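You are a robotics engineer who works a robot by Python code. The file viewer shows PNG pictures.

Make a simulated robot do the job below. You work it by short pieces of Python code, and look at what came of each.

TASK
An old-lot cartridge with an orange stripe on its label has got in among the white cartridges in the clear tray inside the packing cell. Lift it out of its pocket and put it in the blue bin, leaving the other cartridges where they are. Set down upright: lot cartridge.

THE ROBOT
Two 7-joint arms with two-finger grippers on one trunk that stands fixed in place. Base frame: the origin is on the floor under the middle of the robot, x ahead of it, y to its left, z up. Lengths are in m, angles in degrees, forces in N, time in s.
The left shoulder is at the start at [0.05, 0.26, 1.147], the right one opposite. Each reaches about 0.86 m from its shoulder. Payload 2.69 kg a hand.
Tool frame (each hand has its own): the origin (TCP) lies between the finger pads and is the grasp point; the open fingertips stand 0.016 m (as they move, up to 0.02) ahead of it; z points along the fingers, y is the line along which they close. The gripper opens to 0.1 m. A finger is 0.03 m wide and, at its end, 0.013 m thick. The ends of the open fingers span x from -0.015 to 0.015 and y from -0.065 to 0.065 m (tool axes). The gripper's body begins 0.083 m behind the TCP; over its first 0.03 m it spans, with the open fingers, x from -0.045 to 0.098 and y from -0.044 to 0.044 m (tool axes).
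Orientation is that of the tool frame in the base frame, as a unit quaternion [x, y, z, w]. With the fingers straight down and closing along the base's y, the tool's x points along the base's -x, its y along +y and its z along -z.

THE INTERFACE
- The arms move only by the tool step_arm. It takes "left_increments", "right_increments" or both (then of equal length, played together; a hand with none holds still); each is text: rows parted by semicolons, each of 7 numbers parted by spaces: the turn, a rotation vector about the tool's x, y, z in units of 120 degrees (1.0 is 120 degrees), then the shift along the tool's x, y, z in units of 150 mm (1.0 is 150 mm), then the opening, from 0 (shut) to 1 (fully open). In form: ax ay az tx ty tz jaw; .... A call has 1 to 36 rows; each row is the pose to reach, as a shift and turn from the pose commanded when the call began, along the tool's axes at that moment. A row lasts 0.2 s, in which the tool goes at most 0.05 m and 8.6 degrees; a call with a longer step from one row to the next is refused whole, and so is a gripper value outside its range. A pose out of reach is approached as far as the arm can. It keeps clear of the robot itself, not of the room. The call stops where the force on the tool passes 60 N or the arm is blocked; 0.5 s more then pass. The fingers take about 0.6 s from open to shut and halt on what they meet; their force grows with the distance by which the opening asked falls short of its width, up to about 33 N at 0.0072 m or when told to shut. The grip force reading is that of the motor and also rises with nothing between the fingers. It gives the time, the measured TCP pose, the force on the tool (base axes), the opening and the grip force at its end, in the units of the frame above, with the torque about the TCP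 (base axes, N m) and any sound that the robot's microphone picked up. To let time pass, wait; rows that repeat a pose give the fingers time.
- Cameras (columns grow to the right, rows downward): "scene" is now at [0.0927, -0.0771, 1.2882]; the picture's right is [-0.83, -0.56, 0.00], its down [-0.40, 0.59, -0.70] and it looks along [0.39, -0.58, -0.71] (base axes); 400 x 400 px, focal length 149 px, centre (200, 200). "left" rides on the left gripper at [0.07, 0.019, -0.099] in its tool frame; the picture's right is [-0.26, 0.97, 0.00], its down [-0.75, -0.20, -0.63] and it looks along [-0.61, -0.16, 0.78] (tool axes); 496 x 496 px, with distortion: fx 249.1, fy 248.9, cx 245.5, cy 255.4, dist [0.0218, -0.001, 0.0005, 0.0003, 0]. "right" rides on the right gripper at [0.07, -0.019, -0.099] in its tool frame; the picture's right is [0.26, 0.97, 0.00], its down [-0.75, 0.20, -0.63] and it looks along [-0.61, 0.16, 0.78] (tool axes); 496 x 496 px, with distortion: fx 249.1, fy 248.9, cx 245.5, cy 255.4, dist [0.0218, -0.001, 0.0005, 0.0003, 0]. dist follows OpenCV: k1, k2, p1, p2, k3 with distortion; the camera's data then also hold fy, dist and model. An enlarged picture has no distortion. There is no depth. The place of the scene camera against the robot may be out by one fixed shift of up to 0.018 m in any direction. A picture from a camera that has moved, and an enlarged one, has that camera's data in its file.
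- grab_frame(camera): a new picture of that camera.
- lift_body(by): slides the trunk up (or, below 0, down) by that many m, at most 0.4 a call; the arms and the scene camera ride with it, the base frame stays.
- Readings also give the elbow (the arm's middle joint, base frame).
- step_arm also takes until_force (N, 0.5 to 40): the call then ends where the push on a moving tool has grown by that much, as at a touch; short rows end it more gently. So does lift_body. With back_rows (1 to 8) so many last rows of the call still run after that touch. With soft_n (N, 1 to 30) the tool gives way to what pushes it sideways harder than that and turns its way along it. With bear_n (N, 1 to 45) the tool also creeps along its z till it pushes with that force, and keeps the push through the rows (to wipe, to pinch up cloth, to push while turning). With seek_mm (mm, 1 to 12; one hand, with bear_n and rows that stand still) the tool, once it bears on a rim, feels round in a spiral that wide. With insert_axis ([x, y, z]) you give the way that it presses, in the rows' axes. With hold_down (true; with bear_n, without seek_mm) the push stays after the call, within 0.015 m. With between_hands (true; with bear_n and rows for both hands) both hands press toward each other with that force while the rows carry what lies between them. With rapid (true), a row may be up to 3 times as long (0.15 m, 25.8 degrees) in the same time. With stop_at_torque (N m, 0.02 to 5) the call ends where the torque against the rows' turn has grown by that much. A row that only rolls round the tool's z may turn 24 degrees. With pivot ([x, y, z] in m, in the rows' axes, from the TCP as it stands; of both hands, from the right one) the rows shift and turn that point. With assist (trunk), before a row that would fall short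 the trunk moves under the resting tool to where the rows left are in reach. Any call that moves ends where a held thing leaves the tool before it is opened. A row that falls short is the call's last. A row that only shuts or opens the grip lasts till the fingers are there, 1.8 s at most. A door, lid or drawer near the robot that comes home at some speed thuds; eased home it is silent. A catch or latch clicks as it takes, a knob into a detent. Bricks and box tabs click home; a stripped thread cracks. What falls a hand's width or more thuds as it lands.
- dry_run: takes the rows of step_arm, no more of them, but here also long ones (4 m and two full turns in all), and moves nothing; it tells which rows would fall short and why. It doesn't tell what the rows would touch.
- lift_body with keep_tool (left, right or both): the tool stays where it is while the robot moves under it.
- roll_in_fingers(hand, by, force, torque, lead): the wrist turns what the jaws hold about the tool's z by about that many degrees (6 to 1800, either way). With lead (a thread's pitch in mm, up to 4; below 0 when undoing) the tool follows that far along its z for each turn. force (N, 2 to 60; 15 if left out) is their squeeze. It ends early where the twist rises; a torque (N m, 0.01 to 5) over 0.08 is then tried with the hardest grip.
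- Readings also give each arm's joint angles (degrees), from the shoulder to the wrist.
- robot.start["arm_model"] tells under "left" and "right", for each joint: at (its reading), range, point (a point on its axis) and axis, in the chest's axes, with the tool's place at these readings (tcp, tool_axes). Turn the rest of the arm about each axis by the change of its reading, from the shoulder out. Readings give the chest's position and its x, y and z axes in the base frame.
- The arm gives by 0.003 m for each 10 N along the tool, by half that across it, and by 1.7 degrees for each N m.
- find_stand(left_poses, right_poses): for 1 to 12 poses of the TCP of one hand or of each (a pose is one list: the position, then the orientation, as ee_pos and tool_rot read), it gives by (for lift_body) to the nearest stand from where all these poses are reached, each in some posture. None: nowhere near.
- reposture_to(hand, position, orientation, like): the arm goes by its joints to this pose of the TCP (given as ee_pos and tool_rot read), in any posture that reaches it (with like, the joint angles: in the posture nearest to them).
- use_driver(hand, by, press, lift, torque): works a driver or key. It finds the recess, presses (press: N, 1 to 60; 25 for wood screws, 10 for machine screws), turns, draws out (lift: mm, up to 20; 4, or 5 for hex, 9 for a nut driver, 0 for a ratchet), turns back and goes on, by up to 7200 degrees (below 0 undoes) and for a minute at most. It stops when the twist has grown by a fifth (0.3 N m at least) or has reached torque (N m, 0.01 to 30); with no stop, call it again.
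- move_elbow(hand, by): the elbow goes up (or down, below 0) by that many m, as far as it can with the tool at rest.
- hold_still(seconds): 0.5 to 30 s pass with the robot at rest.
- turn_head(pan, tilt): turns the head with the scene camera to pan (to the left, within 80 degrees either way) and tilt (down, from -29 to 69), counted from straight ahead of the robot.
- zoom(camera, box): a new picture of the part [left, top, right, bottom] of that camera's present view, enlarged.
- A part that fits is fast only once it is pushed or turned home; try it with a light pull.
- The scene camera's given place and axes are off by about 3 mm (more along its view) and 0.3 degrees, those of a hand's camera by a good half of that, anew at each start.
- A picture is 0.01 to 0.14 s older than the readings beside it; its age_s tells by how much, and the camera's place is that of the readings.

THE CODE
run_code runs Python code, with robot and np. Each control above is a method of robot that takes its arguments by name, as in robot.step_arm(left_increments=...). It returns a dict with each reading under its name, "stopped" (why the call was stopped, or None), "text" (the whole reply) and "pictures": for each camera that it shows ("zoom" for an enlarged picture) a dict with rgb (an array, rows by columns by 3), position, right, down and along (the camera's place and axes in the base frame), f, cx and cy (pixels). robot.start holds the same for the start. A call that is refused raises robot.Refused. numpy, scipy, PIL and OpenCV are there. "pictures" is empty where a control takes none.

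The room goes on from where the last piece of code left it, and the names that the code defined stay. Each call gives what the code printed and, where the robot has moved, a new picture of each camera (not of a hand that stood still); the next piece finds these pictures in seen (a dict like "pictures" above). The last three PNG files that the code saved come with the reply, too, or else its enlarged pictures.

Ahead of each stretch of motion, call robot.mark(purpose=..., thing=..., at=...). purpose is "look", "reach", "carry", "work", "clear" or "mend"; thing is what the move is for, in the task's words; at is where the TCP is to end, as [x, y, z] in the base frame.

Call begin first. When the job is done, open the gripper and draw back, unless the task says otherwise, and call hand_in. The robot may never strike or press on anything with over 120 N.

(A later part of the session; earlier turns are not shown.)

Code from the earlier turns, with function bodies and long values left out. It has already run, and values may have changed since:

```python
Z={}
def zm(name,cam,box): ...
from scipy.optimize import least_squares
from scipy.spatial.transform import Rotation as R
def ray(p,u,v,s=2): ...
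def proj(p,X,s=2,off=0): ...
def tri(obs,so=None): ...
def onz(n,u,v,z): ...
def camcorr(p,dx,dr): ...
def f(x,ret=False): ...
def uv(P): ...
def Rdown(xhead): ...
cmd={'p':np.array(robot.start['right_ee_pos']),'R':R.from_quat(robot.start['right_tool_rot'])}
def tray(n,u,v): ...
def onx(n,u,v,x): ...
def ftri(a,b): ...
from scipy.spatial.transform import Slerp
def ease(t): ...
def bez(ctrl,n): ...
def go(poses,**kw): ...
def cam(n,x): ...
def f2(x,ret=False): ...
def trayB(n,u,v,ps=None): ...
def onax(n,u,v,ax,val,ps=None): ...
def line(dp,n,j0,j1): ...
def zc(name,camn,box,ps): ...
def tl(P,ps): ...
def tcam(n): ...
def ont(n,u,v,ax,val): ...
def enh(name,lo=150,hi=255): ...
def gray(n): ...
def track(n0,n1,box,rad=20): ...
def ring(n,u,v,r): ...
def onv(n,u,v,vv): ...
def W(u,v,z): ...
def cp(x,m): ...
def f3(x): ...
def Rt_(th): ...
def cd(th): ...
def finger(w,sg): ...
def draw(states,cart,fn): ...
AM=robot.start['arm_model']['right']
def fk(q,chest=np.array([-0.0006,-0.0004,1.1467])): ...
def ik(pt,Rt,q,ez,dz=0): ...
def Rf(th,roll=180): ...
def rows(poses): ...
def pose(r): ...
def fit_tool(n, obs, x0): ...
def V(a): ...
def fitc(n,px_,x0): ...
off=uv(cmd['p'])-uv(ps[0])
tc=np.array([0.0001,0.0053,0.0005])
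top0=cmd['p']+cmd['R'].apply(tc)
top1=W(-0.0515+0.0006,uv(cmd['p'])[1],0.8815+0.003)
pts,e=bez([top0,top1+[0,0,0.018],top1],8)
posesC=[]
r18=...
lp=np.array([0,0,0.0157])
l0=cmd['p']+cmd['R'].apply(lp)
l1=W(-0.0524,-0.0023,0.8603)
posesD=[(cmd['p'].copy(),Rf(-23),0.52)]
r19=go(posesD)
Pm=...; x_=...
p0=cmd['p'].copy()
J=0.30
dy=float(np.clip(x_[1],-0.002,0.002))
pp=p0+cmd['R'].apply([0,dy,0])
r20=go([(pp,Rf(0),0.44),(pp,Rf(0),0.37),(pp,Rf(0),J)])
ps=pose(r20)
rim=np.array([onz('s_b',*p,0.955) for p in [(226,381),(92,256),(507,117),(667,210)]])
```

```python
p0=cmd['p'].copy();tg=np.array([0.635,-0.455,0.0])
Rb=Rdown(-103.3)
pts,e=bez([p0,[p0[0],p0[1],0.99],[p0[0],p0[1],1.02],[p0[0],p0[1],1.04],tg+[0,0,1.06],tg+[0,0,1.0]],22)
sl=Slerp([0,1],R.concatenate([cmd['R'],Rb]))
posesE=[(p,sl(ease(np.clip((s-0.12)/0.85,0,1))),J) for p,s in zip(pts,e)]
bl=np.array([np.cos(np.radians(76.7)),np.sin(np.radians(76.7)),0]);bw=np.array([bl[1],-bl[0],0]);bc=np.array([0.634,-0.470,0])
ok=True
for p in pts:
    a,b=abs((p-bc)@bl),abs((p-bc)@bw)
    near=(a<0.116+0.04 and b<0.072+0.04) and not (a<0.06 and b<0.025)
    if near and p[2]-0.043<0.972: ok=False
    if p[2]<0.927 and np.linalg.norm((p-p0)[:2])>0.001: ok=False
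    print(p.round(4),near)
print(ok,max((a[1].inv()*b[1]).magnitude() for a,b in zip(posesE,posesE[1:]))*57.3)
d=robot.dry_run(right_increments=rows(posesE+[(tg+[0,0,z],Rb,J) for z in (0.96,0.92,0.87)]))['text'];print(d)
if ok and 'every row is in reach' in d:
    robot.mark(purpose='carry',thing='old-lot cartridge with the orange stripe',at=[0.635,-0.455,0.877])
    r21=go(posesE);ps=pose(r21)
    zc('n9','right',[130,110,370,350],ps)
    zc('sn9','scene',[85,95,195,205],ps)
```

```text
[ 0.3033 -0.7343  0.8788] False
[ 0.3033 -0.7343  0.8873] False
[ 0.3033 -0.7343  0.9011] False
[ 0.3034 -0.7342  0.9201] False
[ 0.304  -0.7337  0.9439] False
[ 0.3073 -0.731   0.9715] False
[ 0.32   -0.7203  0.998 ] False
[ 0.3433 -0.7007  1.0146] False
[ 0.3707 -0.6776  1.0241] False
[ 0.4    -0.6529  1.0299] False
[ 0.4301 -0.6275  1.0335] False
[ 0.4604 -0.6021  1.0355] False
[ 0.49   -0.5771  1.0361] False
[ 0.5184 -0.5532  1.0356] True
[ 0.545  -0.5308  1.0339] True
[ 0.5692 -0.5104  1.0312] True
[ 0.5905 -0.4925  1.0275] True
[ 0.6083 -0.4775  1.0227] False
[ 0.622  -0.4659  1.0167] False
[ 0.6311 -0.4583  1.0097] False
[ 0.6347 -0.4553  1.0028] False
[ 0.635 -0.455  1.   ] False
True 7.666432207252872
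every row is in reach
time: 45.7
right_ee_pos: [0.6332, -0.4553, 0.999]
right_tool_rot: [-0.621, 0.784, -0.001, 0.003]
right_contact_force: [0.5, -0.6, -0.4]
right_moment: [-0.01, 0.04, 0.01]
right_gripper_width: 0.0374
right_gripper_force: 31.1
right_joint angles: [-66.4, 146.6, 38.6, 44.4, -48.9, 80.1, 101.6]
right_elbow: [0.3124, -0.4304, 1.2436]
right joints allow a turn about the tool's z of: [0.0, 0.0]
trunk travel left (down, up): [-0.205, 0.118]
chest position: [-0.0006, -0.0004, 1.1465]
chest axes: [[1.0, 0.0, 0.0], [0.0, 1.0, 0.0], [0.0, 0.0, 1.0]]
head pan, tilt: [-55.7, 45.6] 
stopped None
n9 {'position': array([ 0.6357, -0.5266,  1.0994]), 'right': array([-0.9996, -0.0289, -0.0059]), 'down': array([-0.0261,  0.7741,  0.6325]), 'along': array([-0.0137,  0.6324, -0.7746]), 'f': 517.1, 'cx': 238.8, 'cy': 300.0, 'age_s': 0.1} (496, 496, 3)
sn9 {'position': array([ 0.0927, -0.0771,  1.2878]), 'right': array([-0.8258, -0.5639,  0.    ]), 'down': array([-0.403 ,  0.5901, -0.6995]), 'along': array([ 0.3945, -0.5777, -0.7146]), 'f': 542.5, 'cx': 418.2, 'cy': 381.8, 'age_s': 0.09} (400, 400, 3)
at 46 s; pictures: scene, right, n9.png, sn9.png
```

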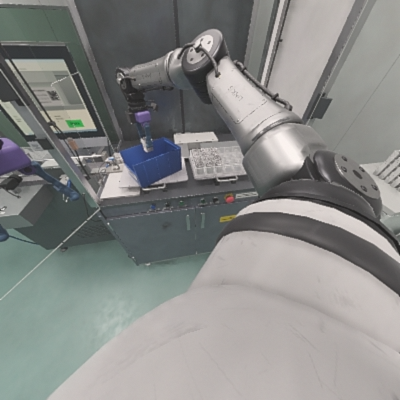

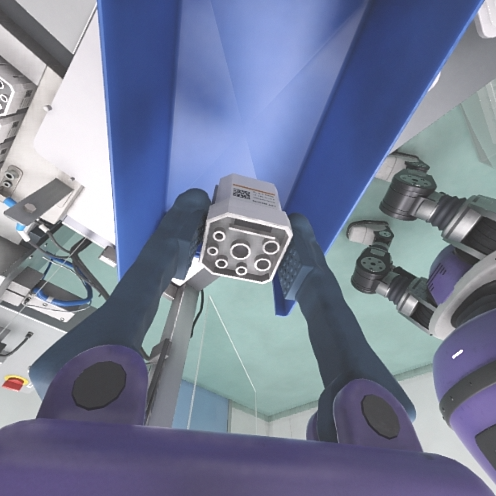

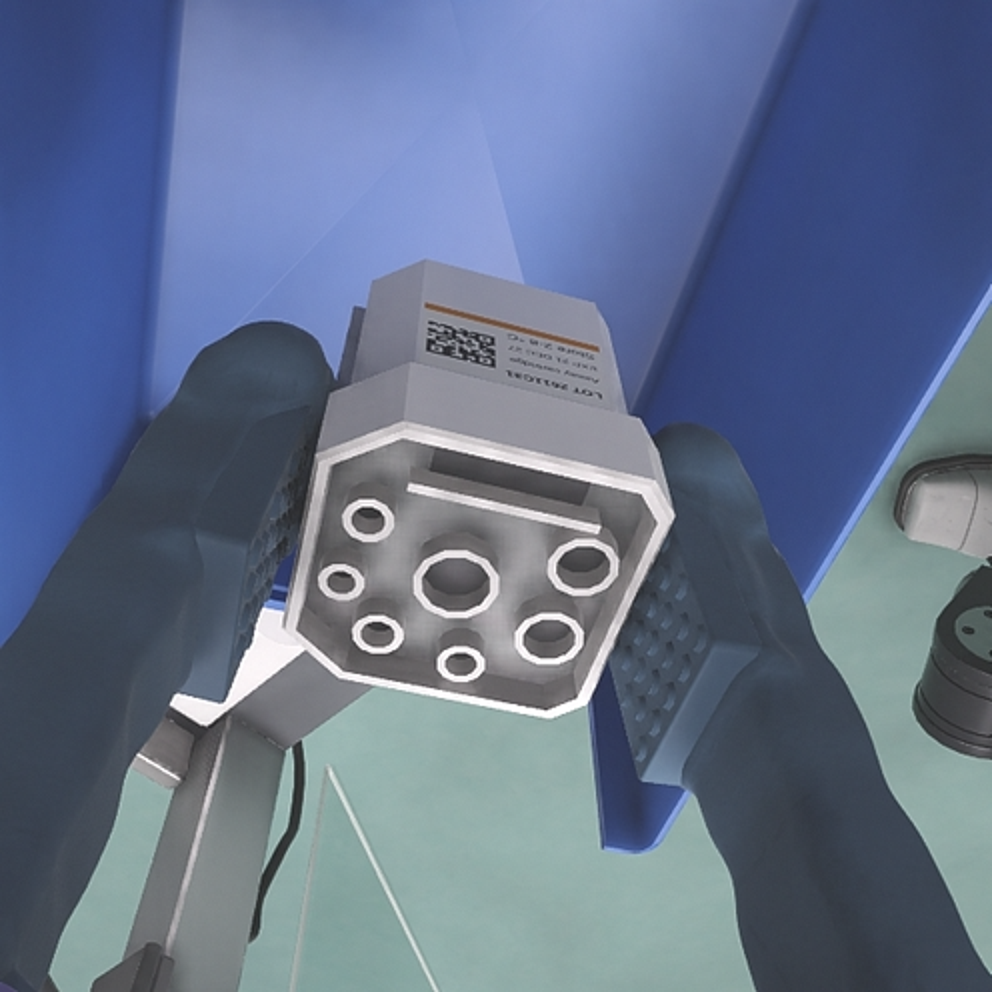

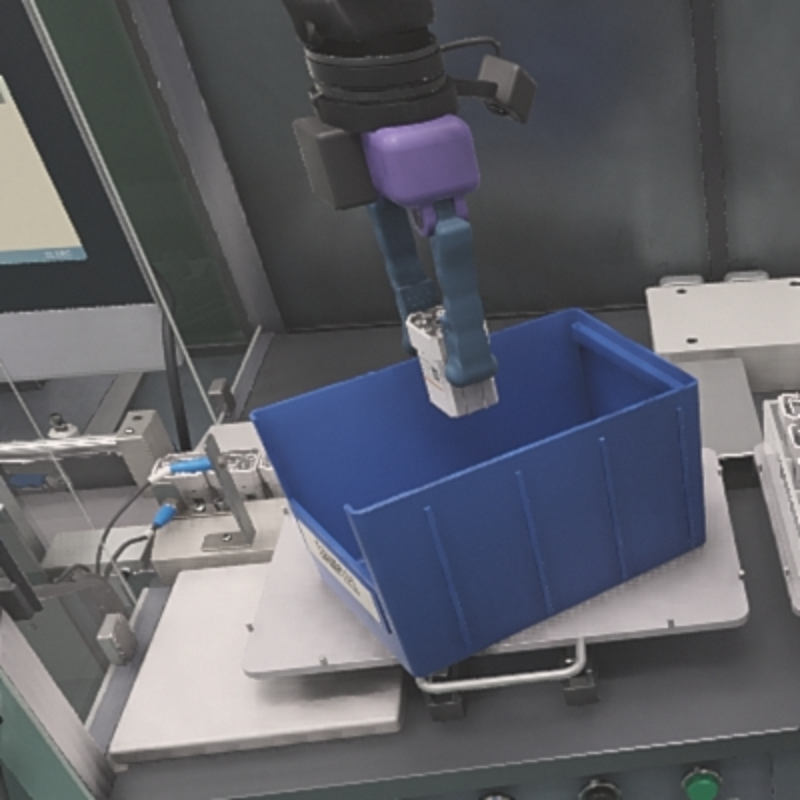

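```python
ed=[tl(onz('n9',*p,0.833),ps) for p in [(180,50),(152,390),(785,30),(645,400)]];print(ed)
p0=cmd['p'].copy()
posesF=[(p0+[0,0,(0.885-p0[2])*s],Rb,J) for s in ease(np.arange(1,9)/8)]
d=robot.dry_run(right_increments=rows(posesF+[(tg+[0,0,0.87],Rb,J)]))['text'];print(d)
if 'every row is in reach' in d and min(abs(q[1]) for q in ed)>0.055:
    r22=go(posesF)
    if r22['stopped'] is None and abs(r22['right_contact_force'][2])<2:
        p0=cmd['p'].copy()
        r22=go([(p0-[0,0,dz],Rb,J) for dz in np.arange(0.002,0.0165,0.0016)],until_force=2)
    ps=pose(r22)
    zc('n10','right',[130,110,370,350],ps)
    zc('sn10','scene',[85,95,195,205],ps)
```

```text
[array([ 0.0028, -0.071 ,  0.1664]), array([-0.087 , -0.0718,  0.1667]), array([0.0419, 0.0621, 0.1655]), array([-0.0544,  0.0642,  0.1659])]
right hand would fall short: row 1, 2, 3, 4, 5, 6, 7, 8, 9 (row 1: joint 1, 2 at its end (1 is at the shoulder); short by 0.005 m and 0.0 degrees; another posture of the arm reaches the last pose; with assist the robot looks for a place from which the rows are in reach)
at 46 s; pictures: scene
```

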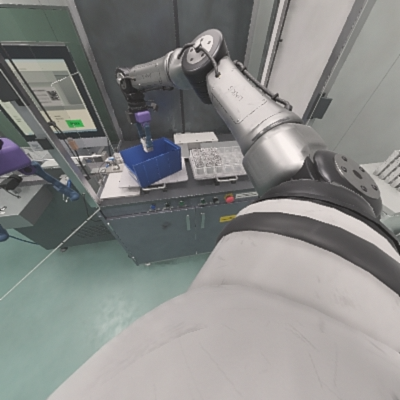

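```python
for back in (0.0,0.01,0.02,0.03):
    t2=tg-back*bl+0.002*bw
    pts,e=bez([p0,t2+[0,0,0.97],t2+[0,0,0.885]],8)
    print(back,robot.dry_run(right_increments=rows([(p,Rb,J) for p in pts]+[(t2+[0,0,0.87],Rb,J)]))['text'])
q1=np.array(r21['right_joint angles'])
lo=np.array(AM['range'])[:,0]+1;hi=np.array(AM['range'])[:,1]-1
def ikb(pt,Rt,q):
    def g(q):
        p,Rr,P=fk(q);return np.r_[(p-pt)*100,(Rr.inv()*Rt).as_rotvec()*20,(q[0]+50)*1e-4,(q[1]-130)*1e-4]
    s=least_squares(g,np.clip(q,lo+.1,hi-.1),bounds=(lo,hi));return s.x.round(0),(fk(s.x)[0]-pt).round(4)
for z in (1.0,0.94,0.876): print(z,ikb(tg+[0,0,z],Rb,q1))
Z['l0']=robot.start['pictures']['left']
print([onz('l0',2*u,2*v,0.78) for u,v in [(217,270),(444,168)]])
print(r21['text'])
```

```text
0.0 right hand would fall short: row 1, 2, 3, 4, 5, 6, 7, 8, 9 (row 1: joint 1, 2 at its end (1 is at the shoulder); short by 0.005 m and 0.0 degrees; another posture of the arm reaches the last pose; with assist the robot looks for a place from which the rows are in reach)
0.01 right hand would fall short: row 1, 2, 3, 4, 5, 6, 7, 8, 9 (row 1: joint 1, 2 at its end (1 is at the shoulder); short by 0.005 m and 0.0 degrees; another posture of the arm reaches the last pose; with assist the robot looks for a place from which the rows are in reach)
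0.02 right hand would fall short: row 2, 3, 4, 5, 6, 7, 8, 9 (row 2: joint 1, 2 at its end (1 is at the shoulder); short by 0.013 m and 0.0 degrees; another posture of the arm reaches the last pose; with assist the robot looks for a place from which the rows are in reach)
0.03 right hand would fall short: row 2, 3, 4, 5, 6, 7, 8, 9 (row 2: joint 1, 2 at its end (1 is at the shoulder); short by 0.014 m and 0.0 degrees; another posture of the arm reaches the last pose; with assist the robot looks for a place from which the rows are in reach)
1.0 (array([-65., 146.,  37.,  47., -49.,  78., 102.]), array([-0.0039,  0.0002,  0.0006]))
0.94 (array([-65., 146.,  28.,  54., -43.,  66., 103.]), array([-0.0106,  0.0006,  0.0035]))
0.876 (array([-65., 146.,  20.,  63., -39.,  52., 103.]), array([-0.0231,  0.0011,  0.0127]))
[array([ 0.69651562, -0.17518214,  0.78      ]), array([0.58522189, 0.23354777, 0.78      ])]
time: 45.7
left_ee_pos: [0.4419, -0.0465, 1.0689]
left_tool_rot: [0.0, 1.0, 0.0, -0.001]
left_contact_force: [-0.7, 0.5, -0.4]
left_moment: [0.01, -0.01, -0.03]
left_gripper_width: 0.0998
left_gripper_force: 0.0
left_joint angles: [105.8, 4.0, -87.6, 82.9, -74.7, 95.3, -100.1]
left_elbow: [0.3701, 0.2615, 1.238]
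right_ee_pos: [0.6332, -0.4553, 0.999]
right_tool_rot: [-0.621, 0.784, -0.001, 0.003]
right_contact_force: [0.5, -0.6, -0.4]
right_moment: [-0.01, 0.04, 0.01]
right_gripper_width: 0.0374
right_gripper_force: 31.1
right_joint angles: [-66.4, 146.6, 38.6, 44.4, -48.9, 80.1, 101.6]
right_elbow: [0.3124, -0.4304, 1.2436]
right joints allow a turn about the tool's z of: [0.0, 0.0]
trunk travel left (down, up): [-0.205, 0.118]
chest position: [-0.0006, -0.0004, 1.1465]
chest axes: [[1.0, 0.0, 0.0], [0.0, 1.0, 0.0], [0.0, 0.0, 1.0]]
head pan, tilt: [-55.7, 45.6]
at 46 s; pictures: scene
```

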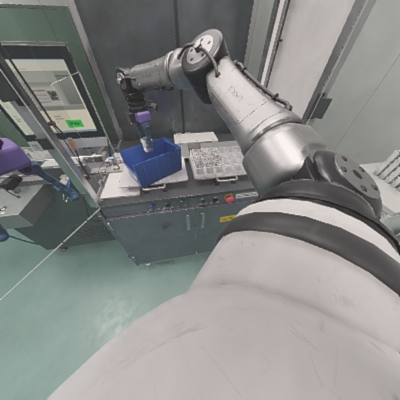

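```python
def show(r): print('\n'.join(l for l in r['text'].split('\n') if not l.startswith('left_j') and not l.startswith('left_g')),'\nstopped',r['stopped'])
robot.mark(purpose='carry',thing='old-lot cartridge with the orange stripe',at=[0.634,-0.455,0.877])
r22=robot.lift_body(by=-0.112);show(r22)
if r22['stopped'] is None and abs(r22['right_contact_force'][2])<2:
    r22=robot.lift_body(by=-0.02,until_force=2);show(r22)
ps=pose(r22)
zc('n10','right',[130,110,370,350],ps)
zc('sn10','scene',[75,70,205,200],ps)
```

```text
time: 47.6
left_ee_pos: [0.4431, -0.048, 0.9563]
left_tool_rot: [0.0, 1.0, 0.0, -0.001]
left_contact_force: [0.1, -0.2, 0.1]
left_moment: [0.05, 0.01, -0.02]
left_elbow: [0.3653, 0.2626, 1.1281]
right_ee_pos: [0.6335, -0.4555, 0.8886]
right_tool_rot: [-0.621, 0.784, -0.002, 0.003]
right_contact_force: [-0.4, -0.7, -0.1]
right_moment: [0.01, 0.01, 0.0]
right_gripper_width: 0.0374
right_gripper_force: 30.9
right_joint angles: [-66.3, 146.7, 38.4, 44.3, -48.7, 80.2, 101.5]
right_elbow: [0.3156, -0.4294, 1.1348]
trunk travel left (down, up): [-0.093, 0.23]
chest position: [0.0004, -0.0002, 1.0336]
chest axes: [[1.0, 0.0, 0.0001], [0.0, 1.0, 0.0], [-0.0001, 0.0, 1.0]]
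head pan, tilt: [-55.7, 45.6] 
stopped None
time: 49.2
left_ee_pos: [0.443, -0.0457, 0.9434]
left_tool_rot: [0.0, 1.0, 0.0, -0.001]
left_contact_force: [0.7, 0.1, 0.1]
left_moment: [0.05, 0.02, 0.01]
left_elbow: [0.3695, 0.2631, 1.109]
right_ee_pos: [0.6344, -0.4561, 0.8754]
right_tool_rot: [-0.621, 0.784, -0.002, 0.003]
right_contact_force: [0.8, 0.1, 0.9]
right_moment: [-0.03, -0.02, -0.01]
right_gripper_width: 0.0374
right_gripper_force: 31.0
right_joint angles: [-66.1, 146.7, 38.5, 44.2, -48.8, 80.4, 101.5]
right_elbow: [0.3158, -0.4309, 1.117]
trunk travel left (down, up): [-0.08, 0.243]
chest position: [0.0005, -0.0004, 1.0205]
chest axes: [[1.0, 0.0, 0.0001], [0.0, 1.0, -0.0001], [-0.0001, 0.0001, 1.0]]
head pan, tilt: [-55.7, 45.6]
stopped: the force on the tool changed by as much as was asked; the commanded pose is now the measured one 
stopped the force on the tool changed by as much as was asked; the commanded pose is now the measured one
n10 {'position': array([ 0.6351, -0.5262,  0.976 ]), 'right': array([-0.9996, -0.0286, -0.0075]), 'down': array([-0.027 ,  0.7765,  0.6295]), 'along': array([-0.0122,  0.6294, -0.7769]), 'f': 517.1, 'cx': 238.8, 'cy': 300.0, 'age_s': 0.085} (496, 496, 3)
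sn10 {'position': array([ 0.0926, -0.0771,  1.1604]), 'right': array([-8.259e-01, -5.639e-01, -1.000e-04]), 'down': array([-0.4029,  0.5901, -0.6996]), 'along': array([ 0.3945, -0.5777, -0.7145]), 'f': 459.1, 'cx': 384.6, 'cy': 400.0, 'age_s': 0.109} (400, 400, 3)
at 49 s; pictures: scene, right, left, n10.png, sn10.png
```

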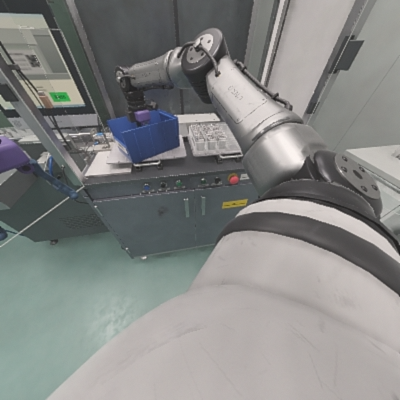

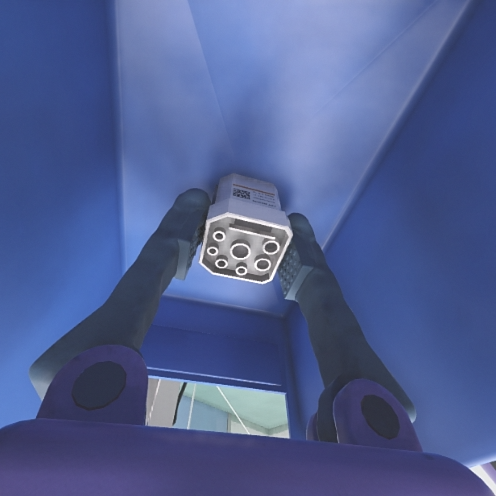

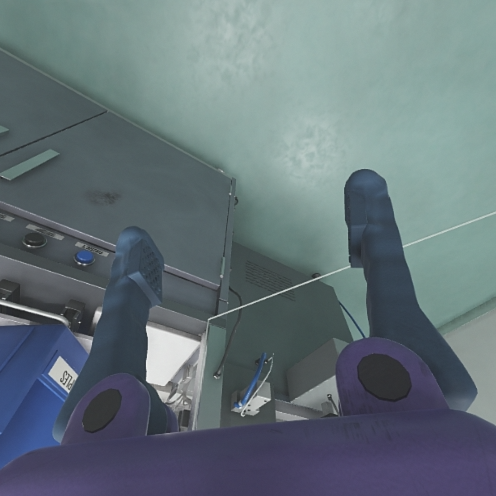

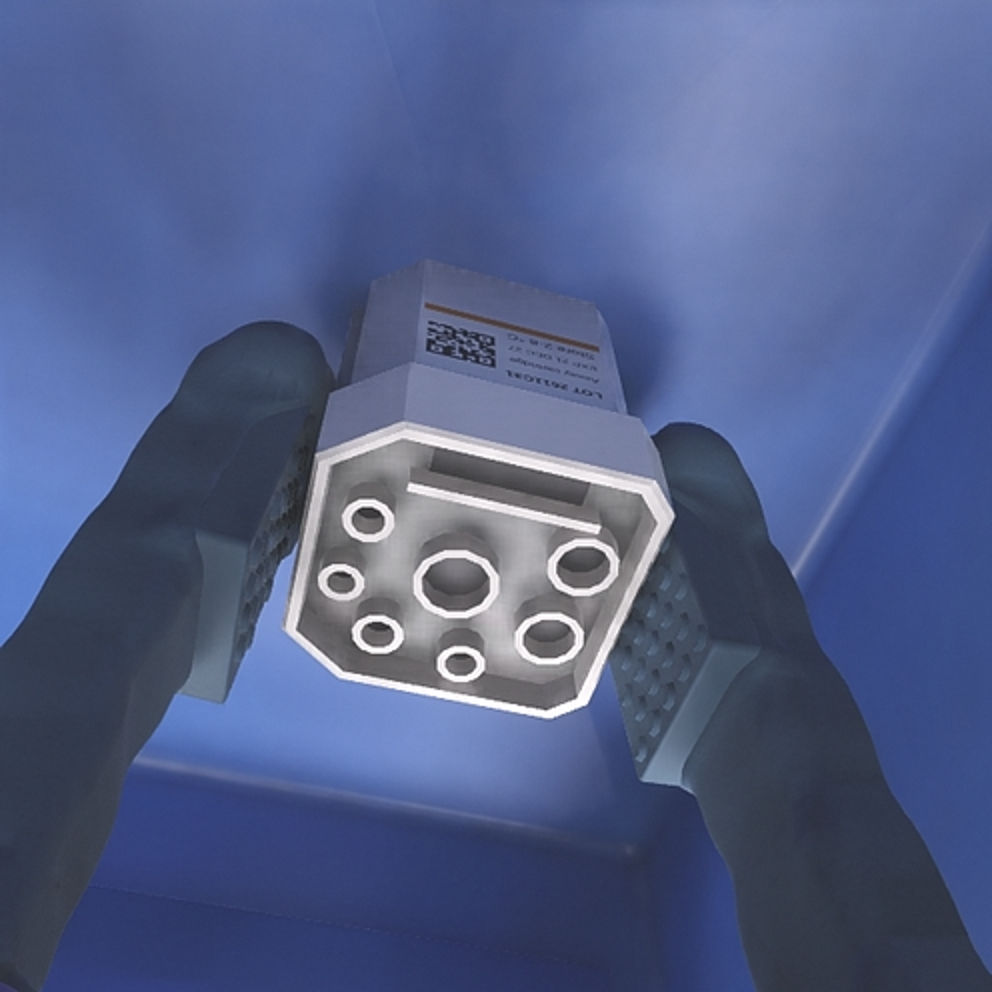

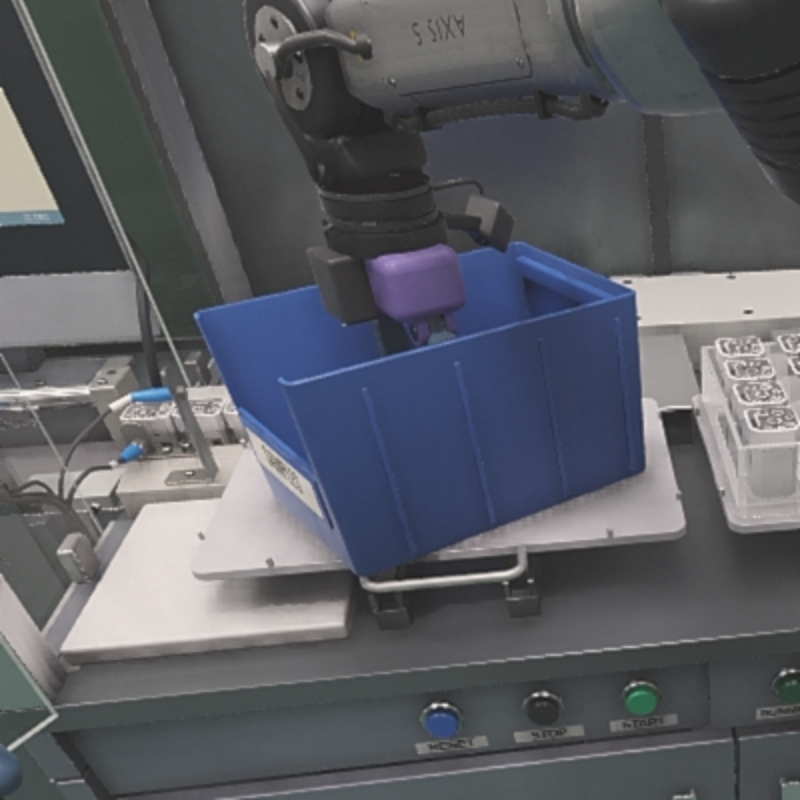

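```python
robot.mark(purpose='clear',thing='old-lot cartridge with the orange stripe',at=[0.634,-0.456,1.055])
r23=robot.step_arm(right_increments='0 0 0 0 0 0 0.66');show(r23)
if r23['right_gripper_width']>0.06:
    r24=robot.lift_body(by=0.18);show(r24)
    ps=pose(r24)
    zc('n11','right',[190,80,300,190],ps)
    zc('sn11','scene',[100,110,270,280],ps)
    zc('sn12','scene',[185,140,255,210],ps)
```

```text
time: 50.0
left_ee_pos: [0.4432, -0.0458, 0.9432]
left_tool_rot: [0.0, 1.0, 0.0, -0.001]
left_contact_force: [0.5, -0.3, 0.3]
left_mean force: [-0.07, -0.01, 0.27]
left_moment: [-0.01, 0.01, 0.02]
left_elbow: [0.3695, 0.2631, 1.109]
right_ee_pos: [0.6344, -0.4561, 0.8755]
right_tool_rot: [-0.621, 0.784, -0.002, 0.003]
right_contact_force: [-0.4, 0.9, 0.3]
right_mean force: [0.04, -0.21, 0.13]
right_moment: [0.01, -0.05, 0.03]
right_gripper_width: 0.066
right_gripper_force: 0.1
right_joint angles: [-66.1, 146.7, 38.5, 44.2, -48.8, 80.4, 101.5]
right_elbow: [0.3158, -0.4309, 1.117]
right joints allow a turn about the tool's z of: [70.0, -270.0]
trunk travel left (down, up): [-0.08, 0.243]
chest position: [0.0006, -0.0004, 1.0206]
chest axes: [[1.0, 0.0, 0.0], [0.0, 1.0, 0.0], [0.0, 0.0, 1.0]]
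head pan, tilt: [-55.7, 45.6] 
stopped None
time: 52.9
left_ee_pos: [0.4416, -0.0462, 1.1225]
left_tool_rot: [0.0, 1.0, 0.0, -0.001]
left_contact_force: [0.6, 0.2, -0.6]
left_moment: [0.03, 0.02, -0.02]
left_elbow: [0.3683, 0.2622, 1.2932]
right_ee_pos: [0.6332, -0.4549, 1.055]
right_tool_rot: [-0.621, 0.784, -0.002, 0.003]
right_contact_force: [0.0, 0.3, 1.2]
right_moment: [0.0, -0.02, 0.0]
right_gripper_width: 0.066
right_gripper_force: 0.1
right_joint angles: [-66.3, 146.7, 38.2, 44.4, -48.6, 80.0, 101.5]
right_elbow: [0.3153, -0.4302, 1.299]
trunk travel left (down, up): [-0.26, 0.063]
chest position: [0.0003, 0.0003, 1.2015]
chest axes: [[1.0, 0.0, -0.0002], [0.0, 1.0, 0.0001], [0.0002, -0.0001, 1.0]]
head pan, tilt: [-55.7, 45.6] 
stopped None
n11 {'position': array([ 0.6357, -0.528 ,  1.1546]), 'right': array([-0.9996, -0.0307, -0.005 ]), 'down': array([-0.027 ,  0.7745,  0.6319]), 'along': array([-0.0155,  0.6318, -0.775 ]), 'f': 1125.6, 'cx': 250.3, 'cy': 788.4, 'age_s': 0.114} (496, 496, 3)
sn11 {'position': array([ 0.0929, -0.0772,  1.3424]), 'right': array([-8.258e-01, -5.639e-01,  1.000e-04]), 'down': array([-0.4032,  0.5902, -0.6993]), 'along': array([ 0.3943, -0.5776, -0.7148]), 'f': 351.1, 'cx': 235.3, 'cy': 211.8, 'age_s': 0.104} (400, 400, 3)
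sn12 {'position': array([ 0.0929, -0.0772,  1.3424]), 'right': array([-8.258e-01, -5.639e-01,  1.000e-04]), 'down': array([-0.4032,  0.5902, -0.6993]), 'along': array([ 0.3943, -0.5776, -0.7148]), 'f': 852.6, 'cx': 85.7, 'cy': 342.9, 'age_s': 0.104} (400, 400, 3)
at 53 s; pictures: scene, right, left, n11.png, sn11.png, sn12.png
```

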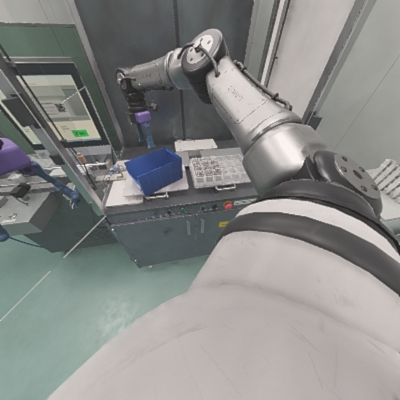

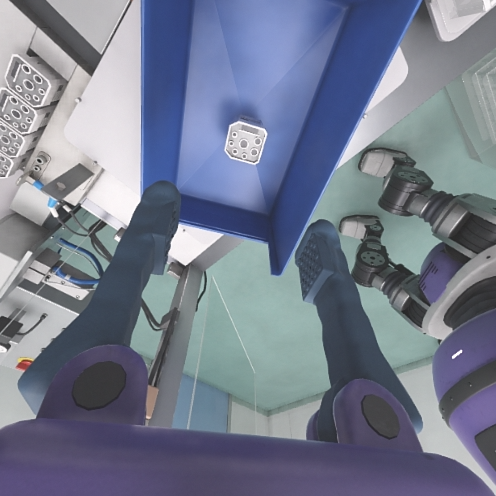

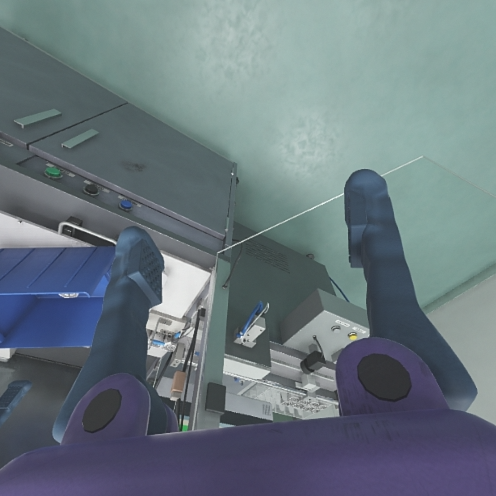

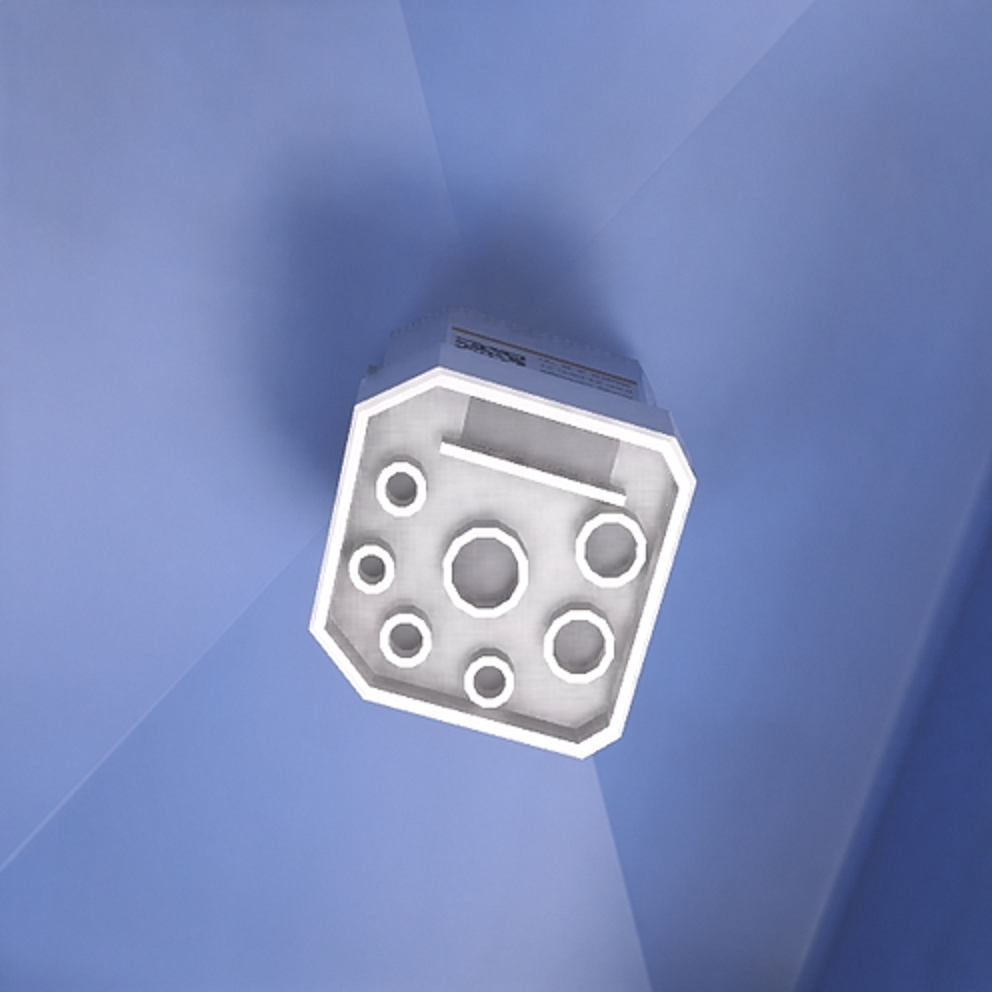

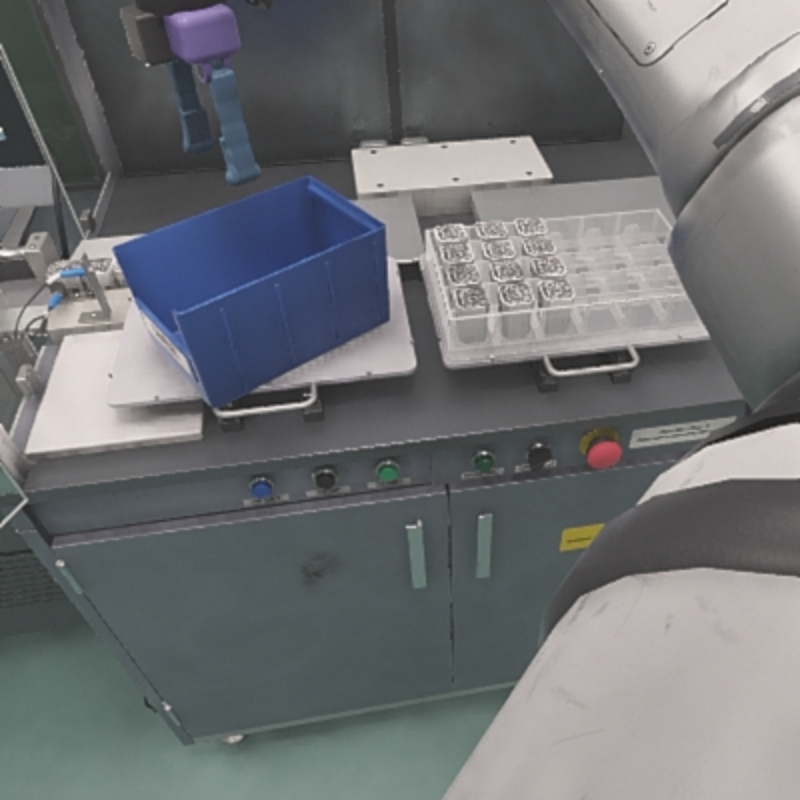

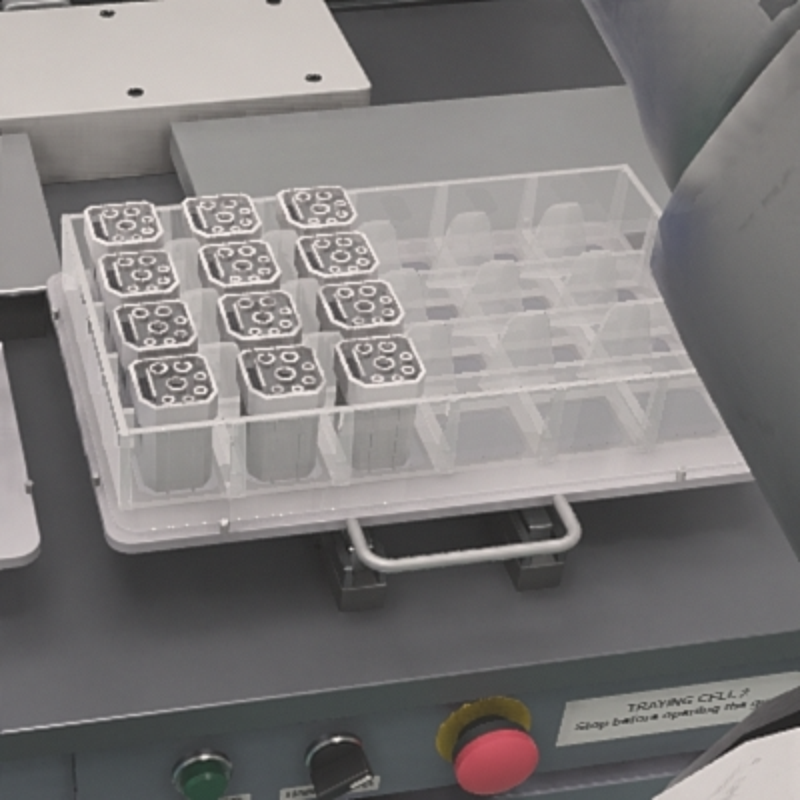

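Request:
hand_in()

```text
Handed in.
```

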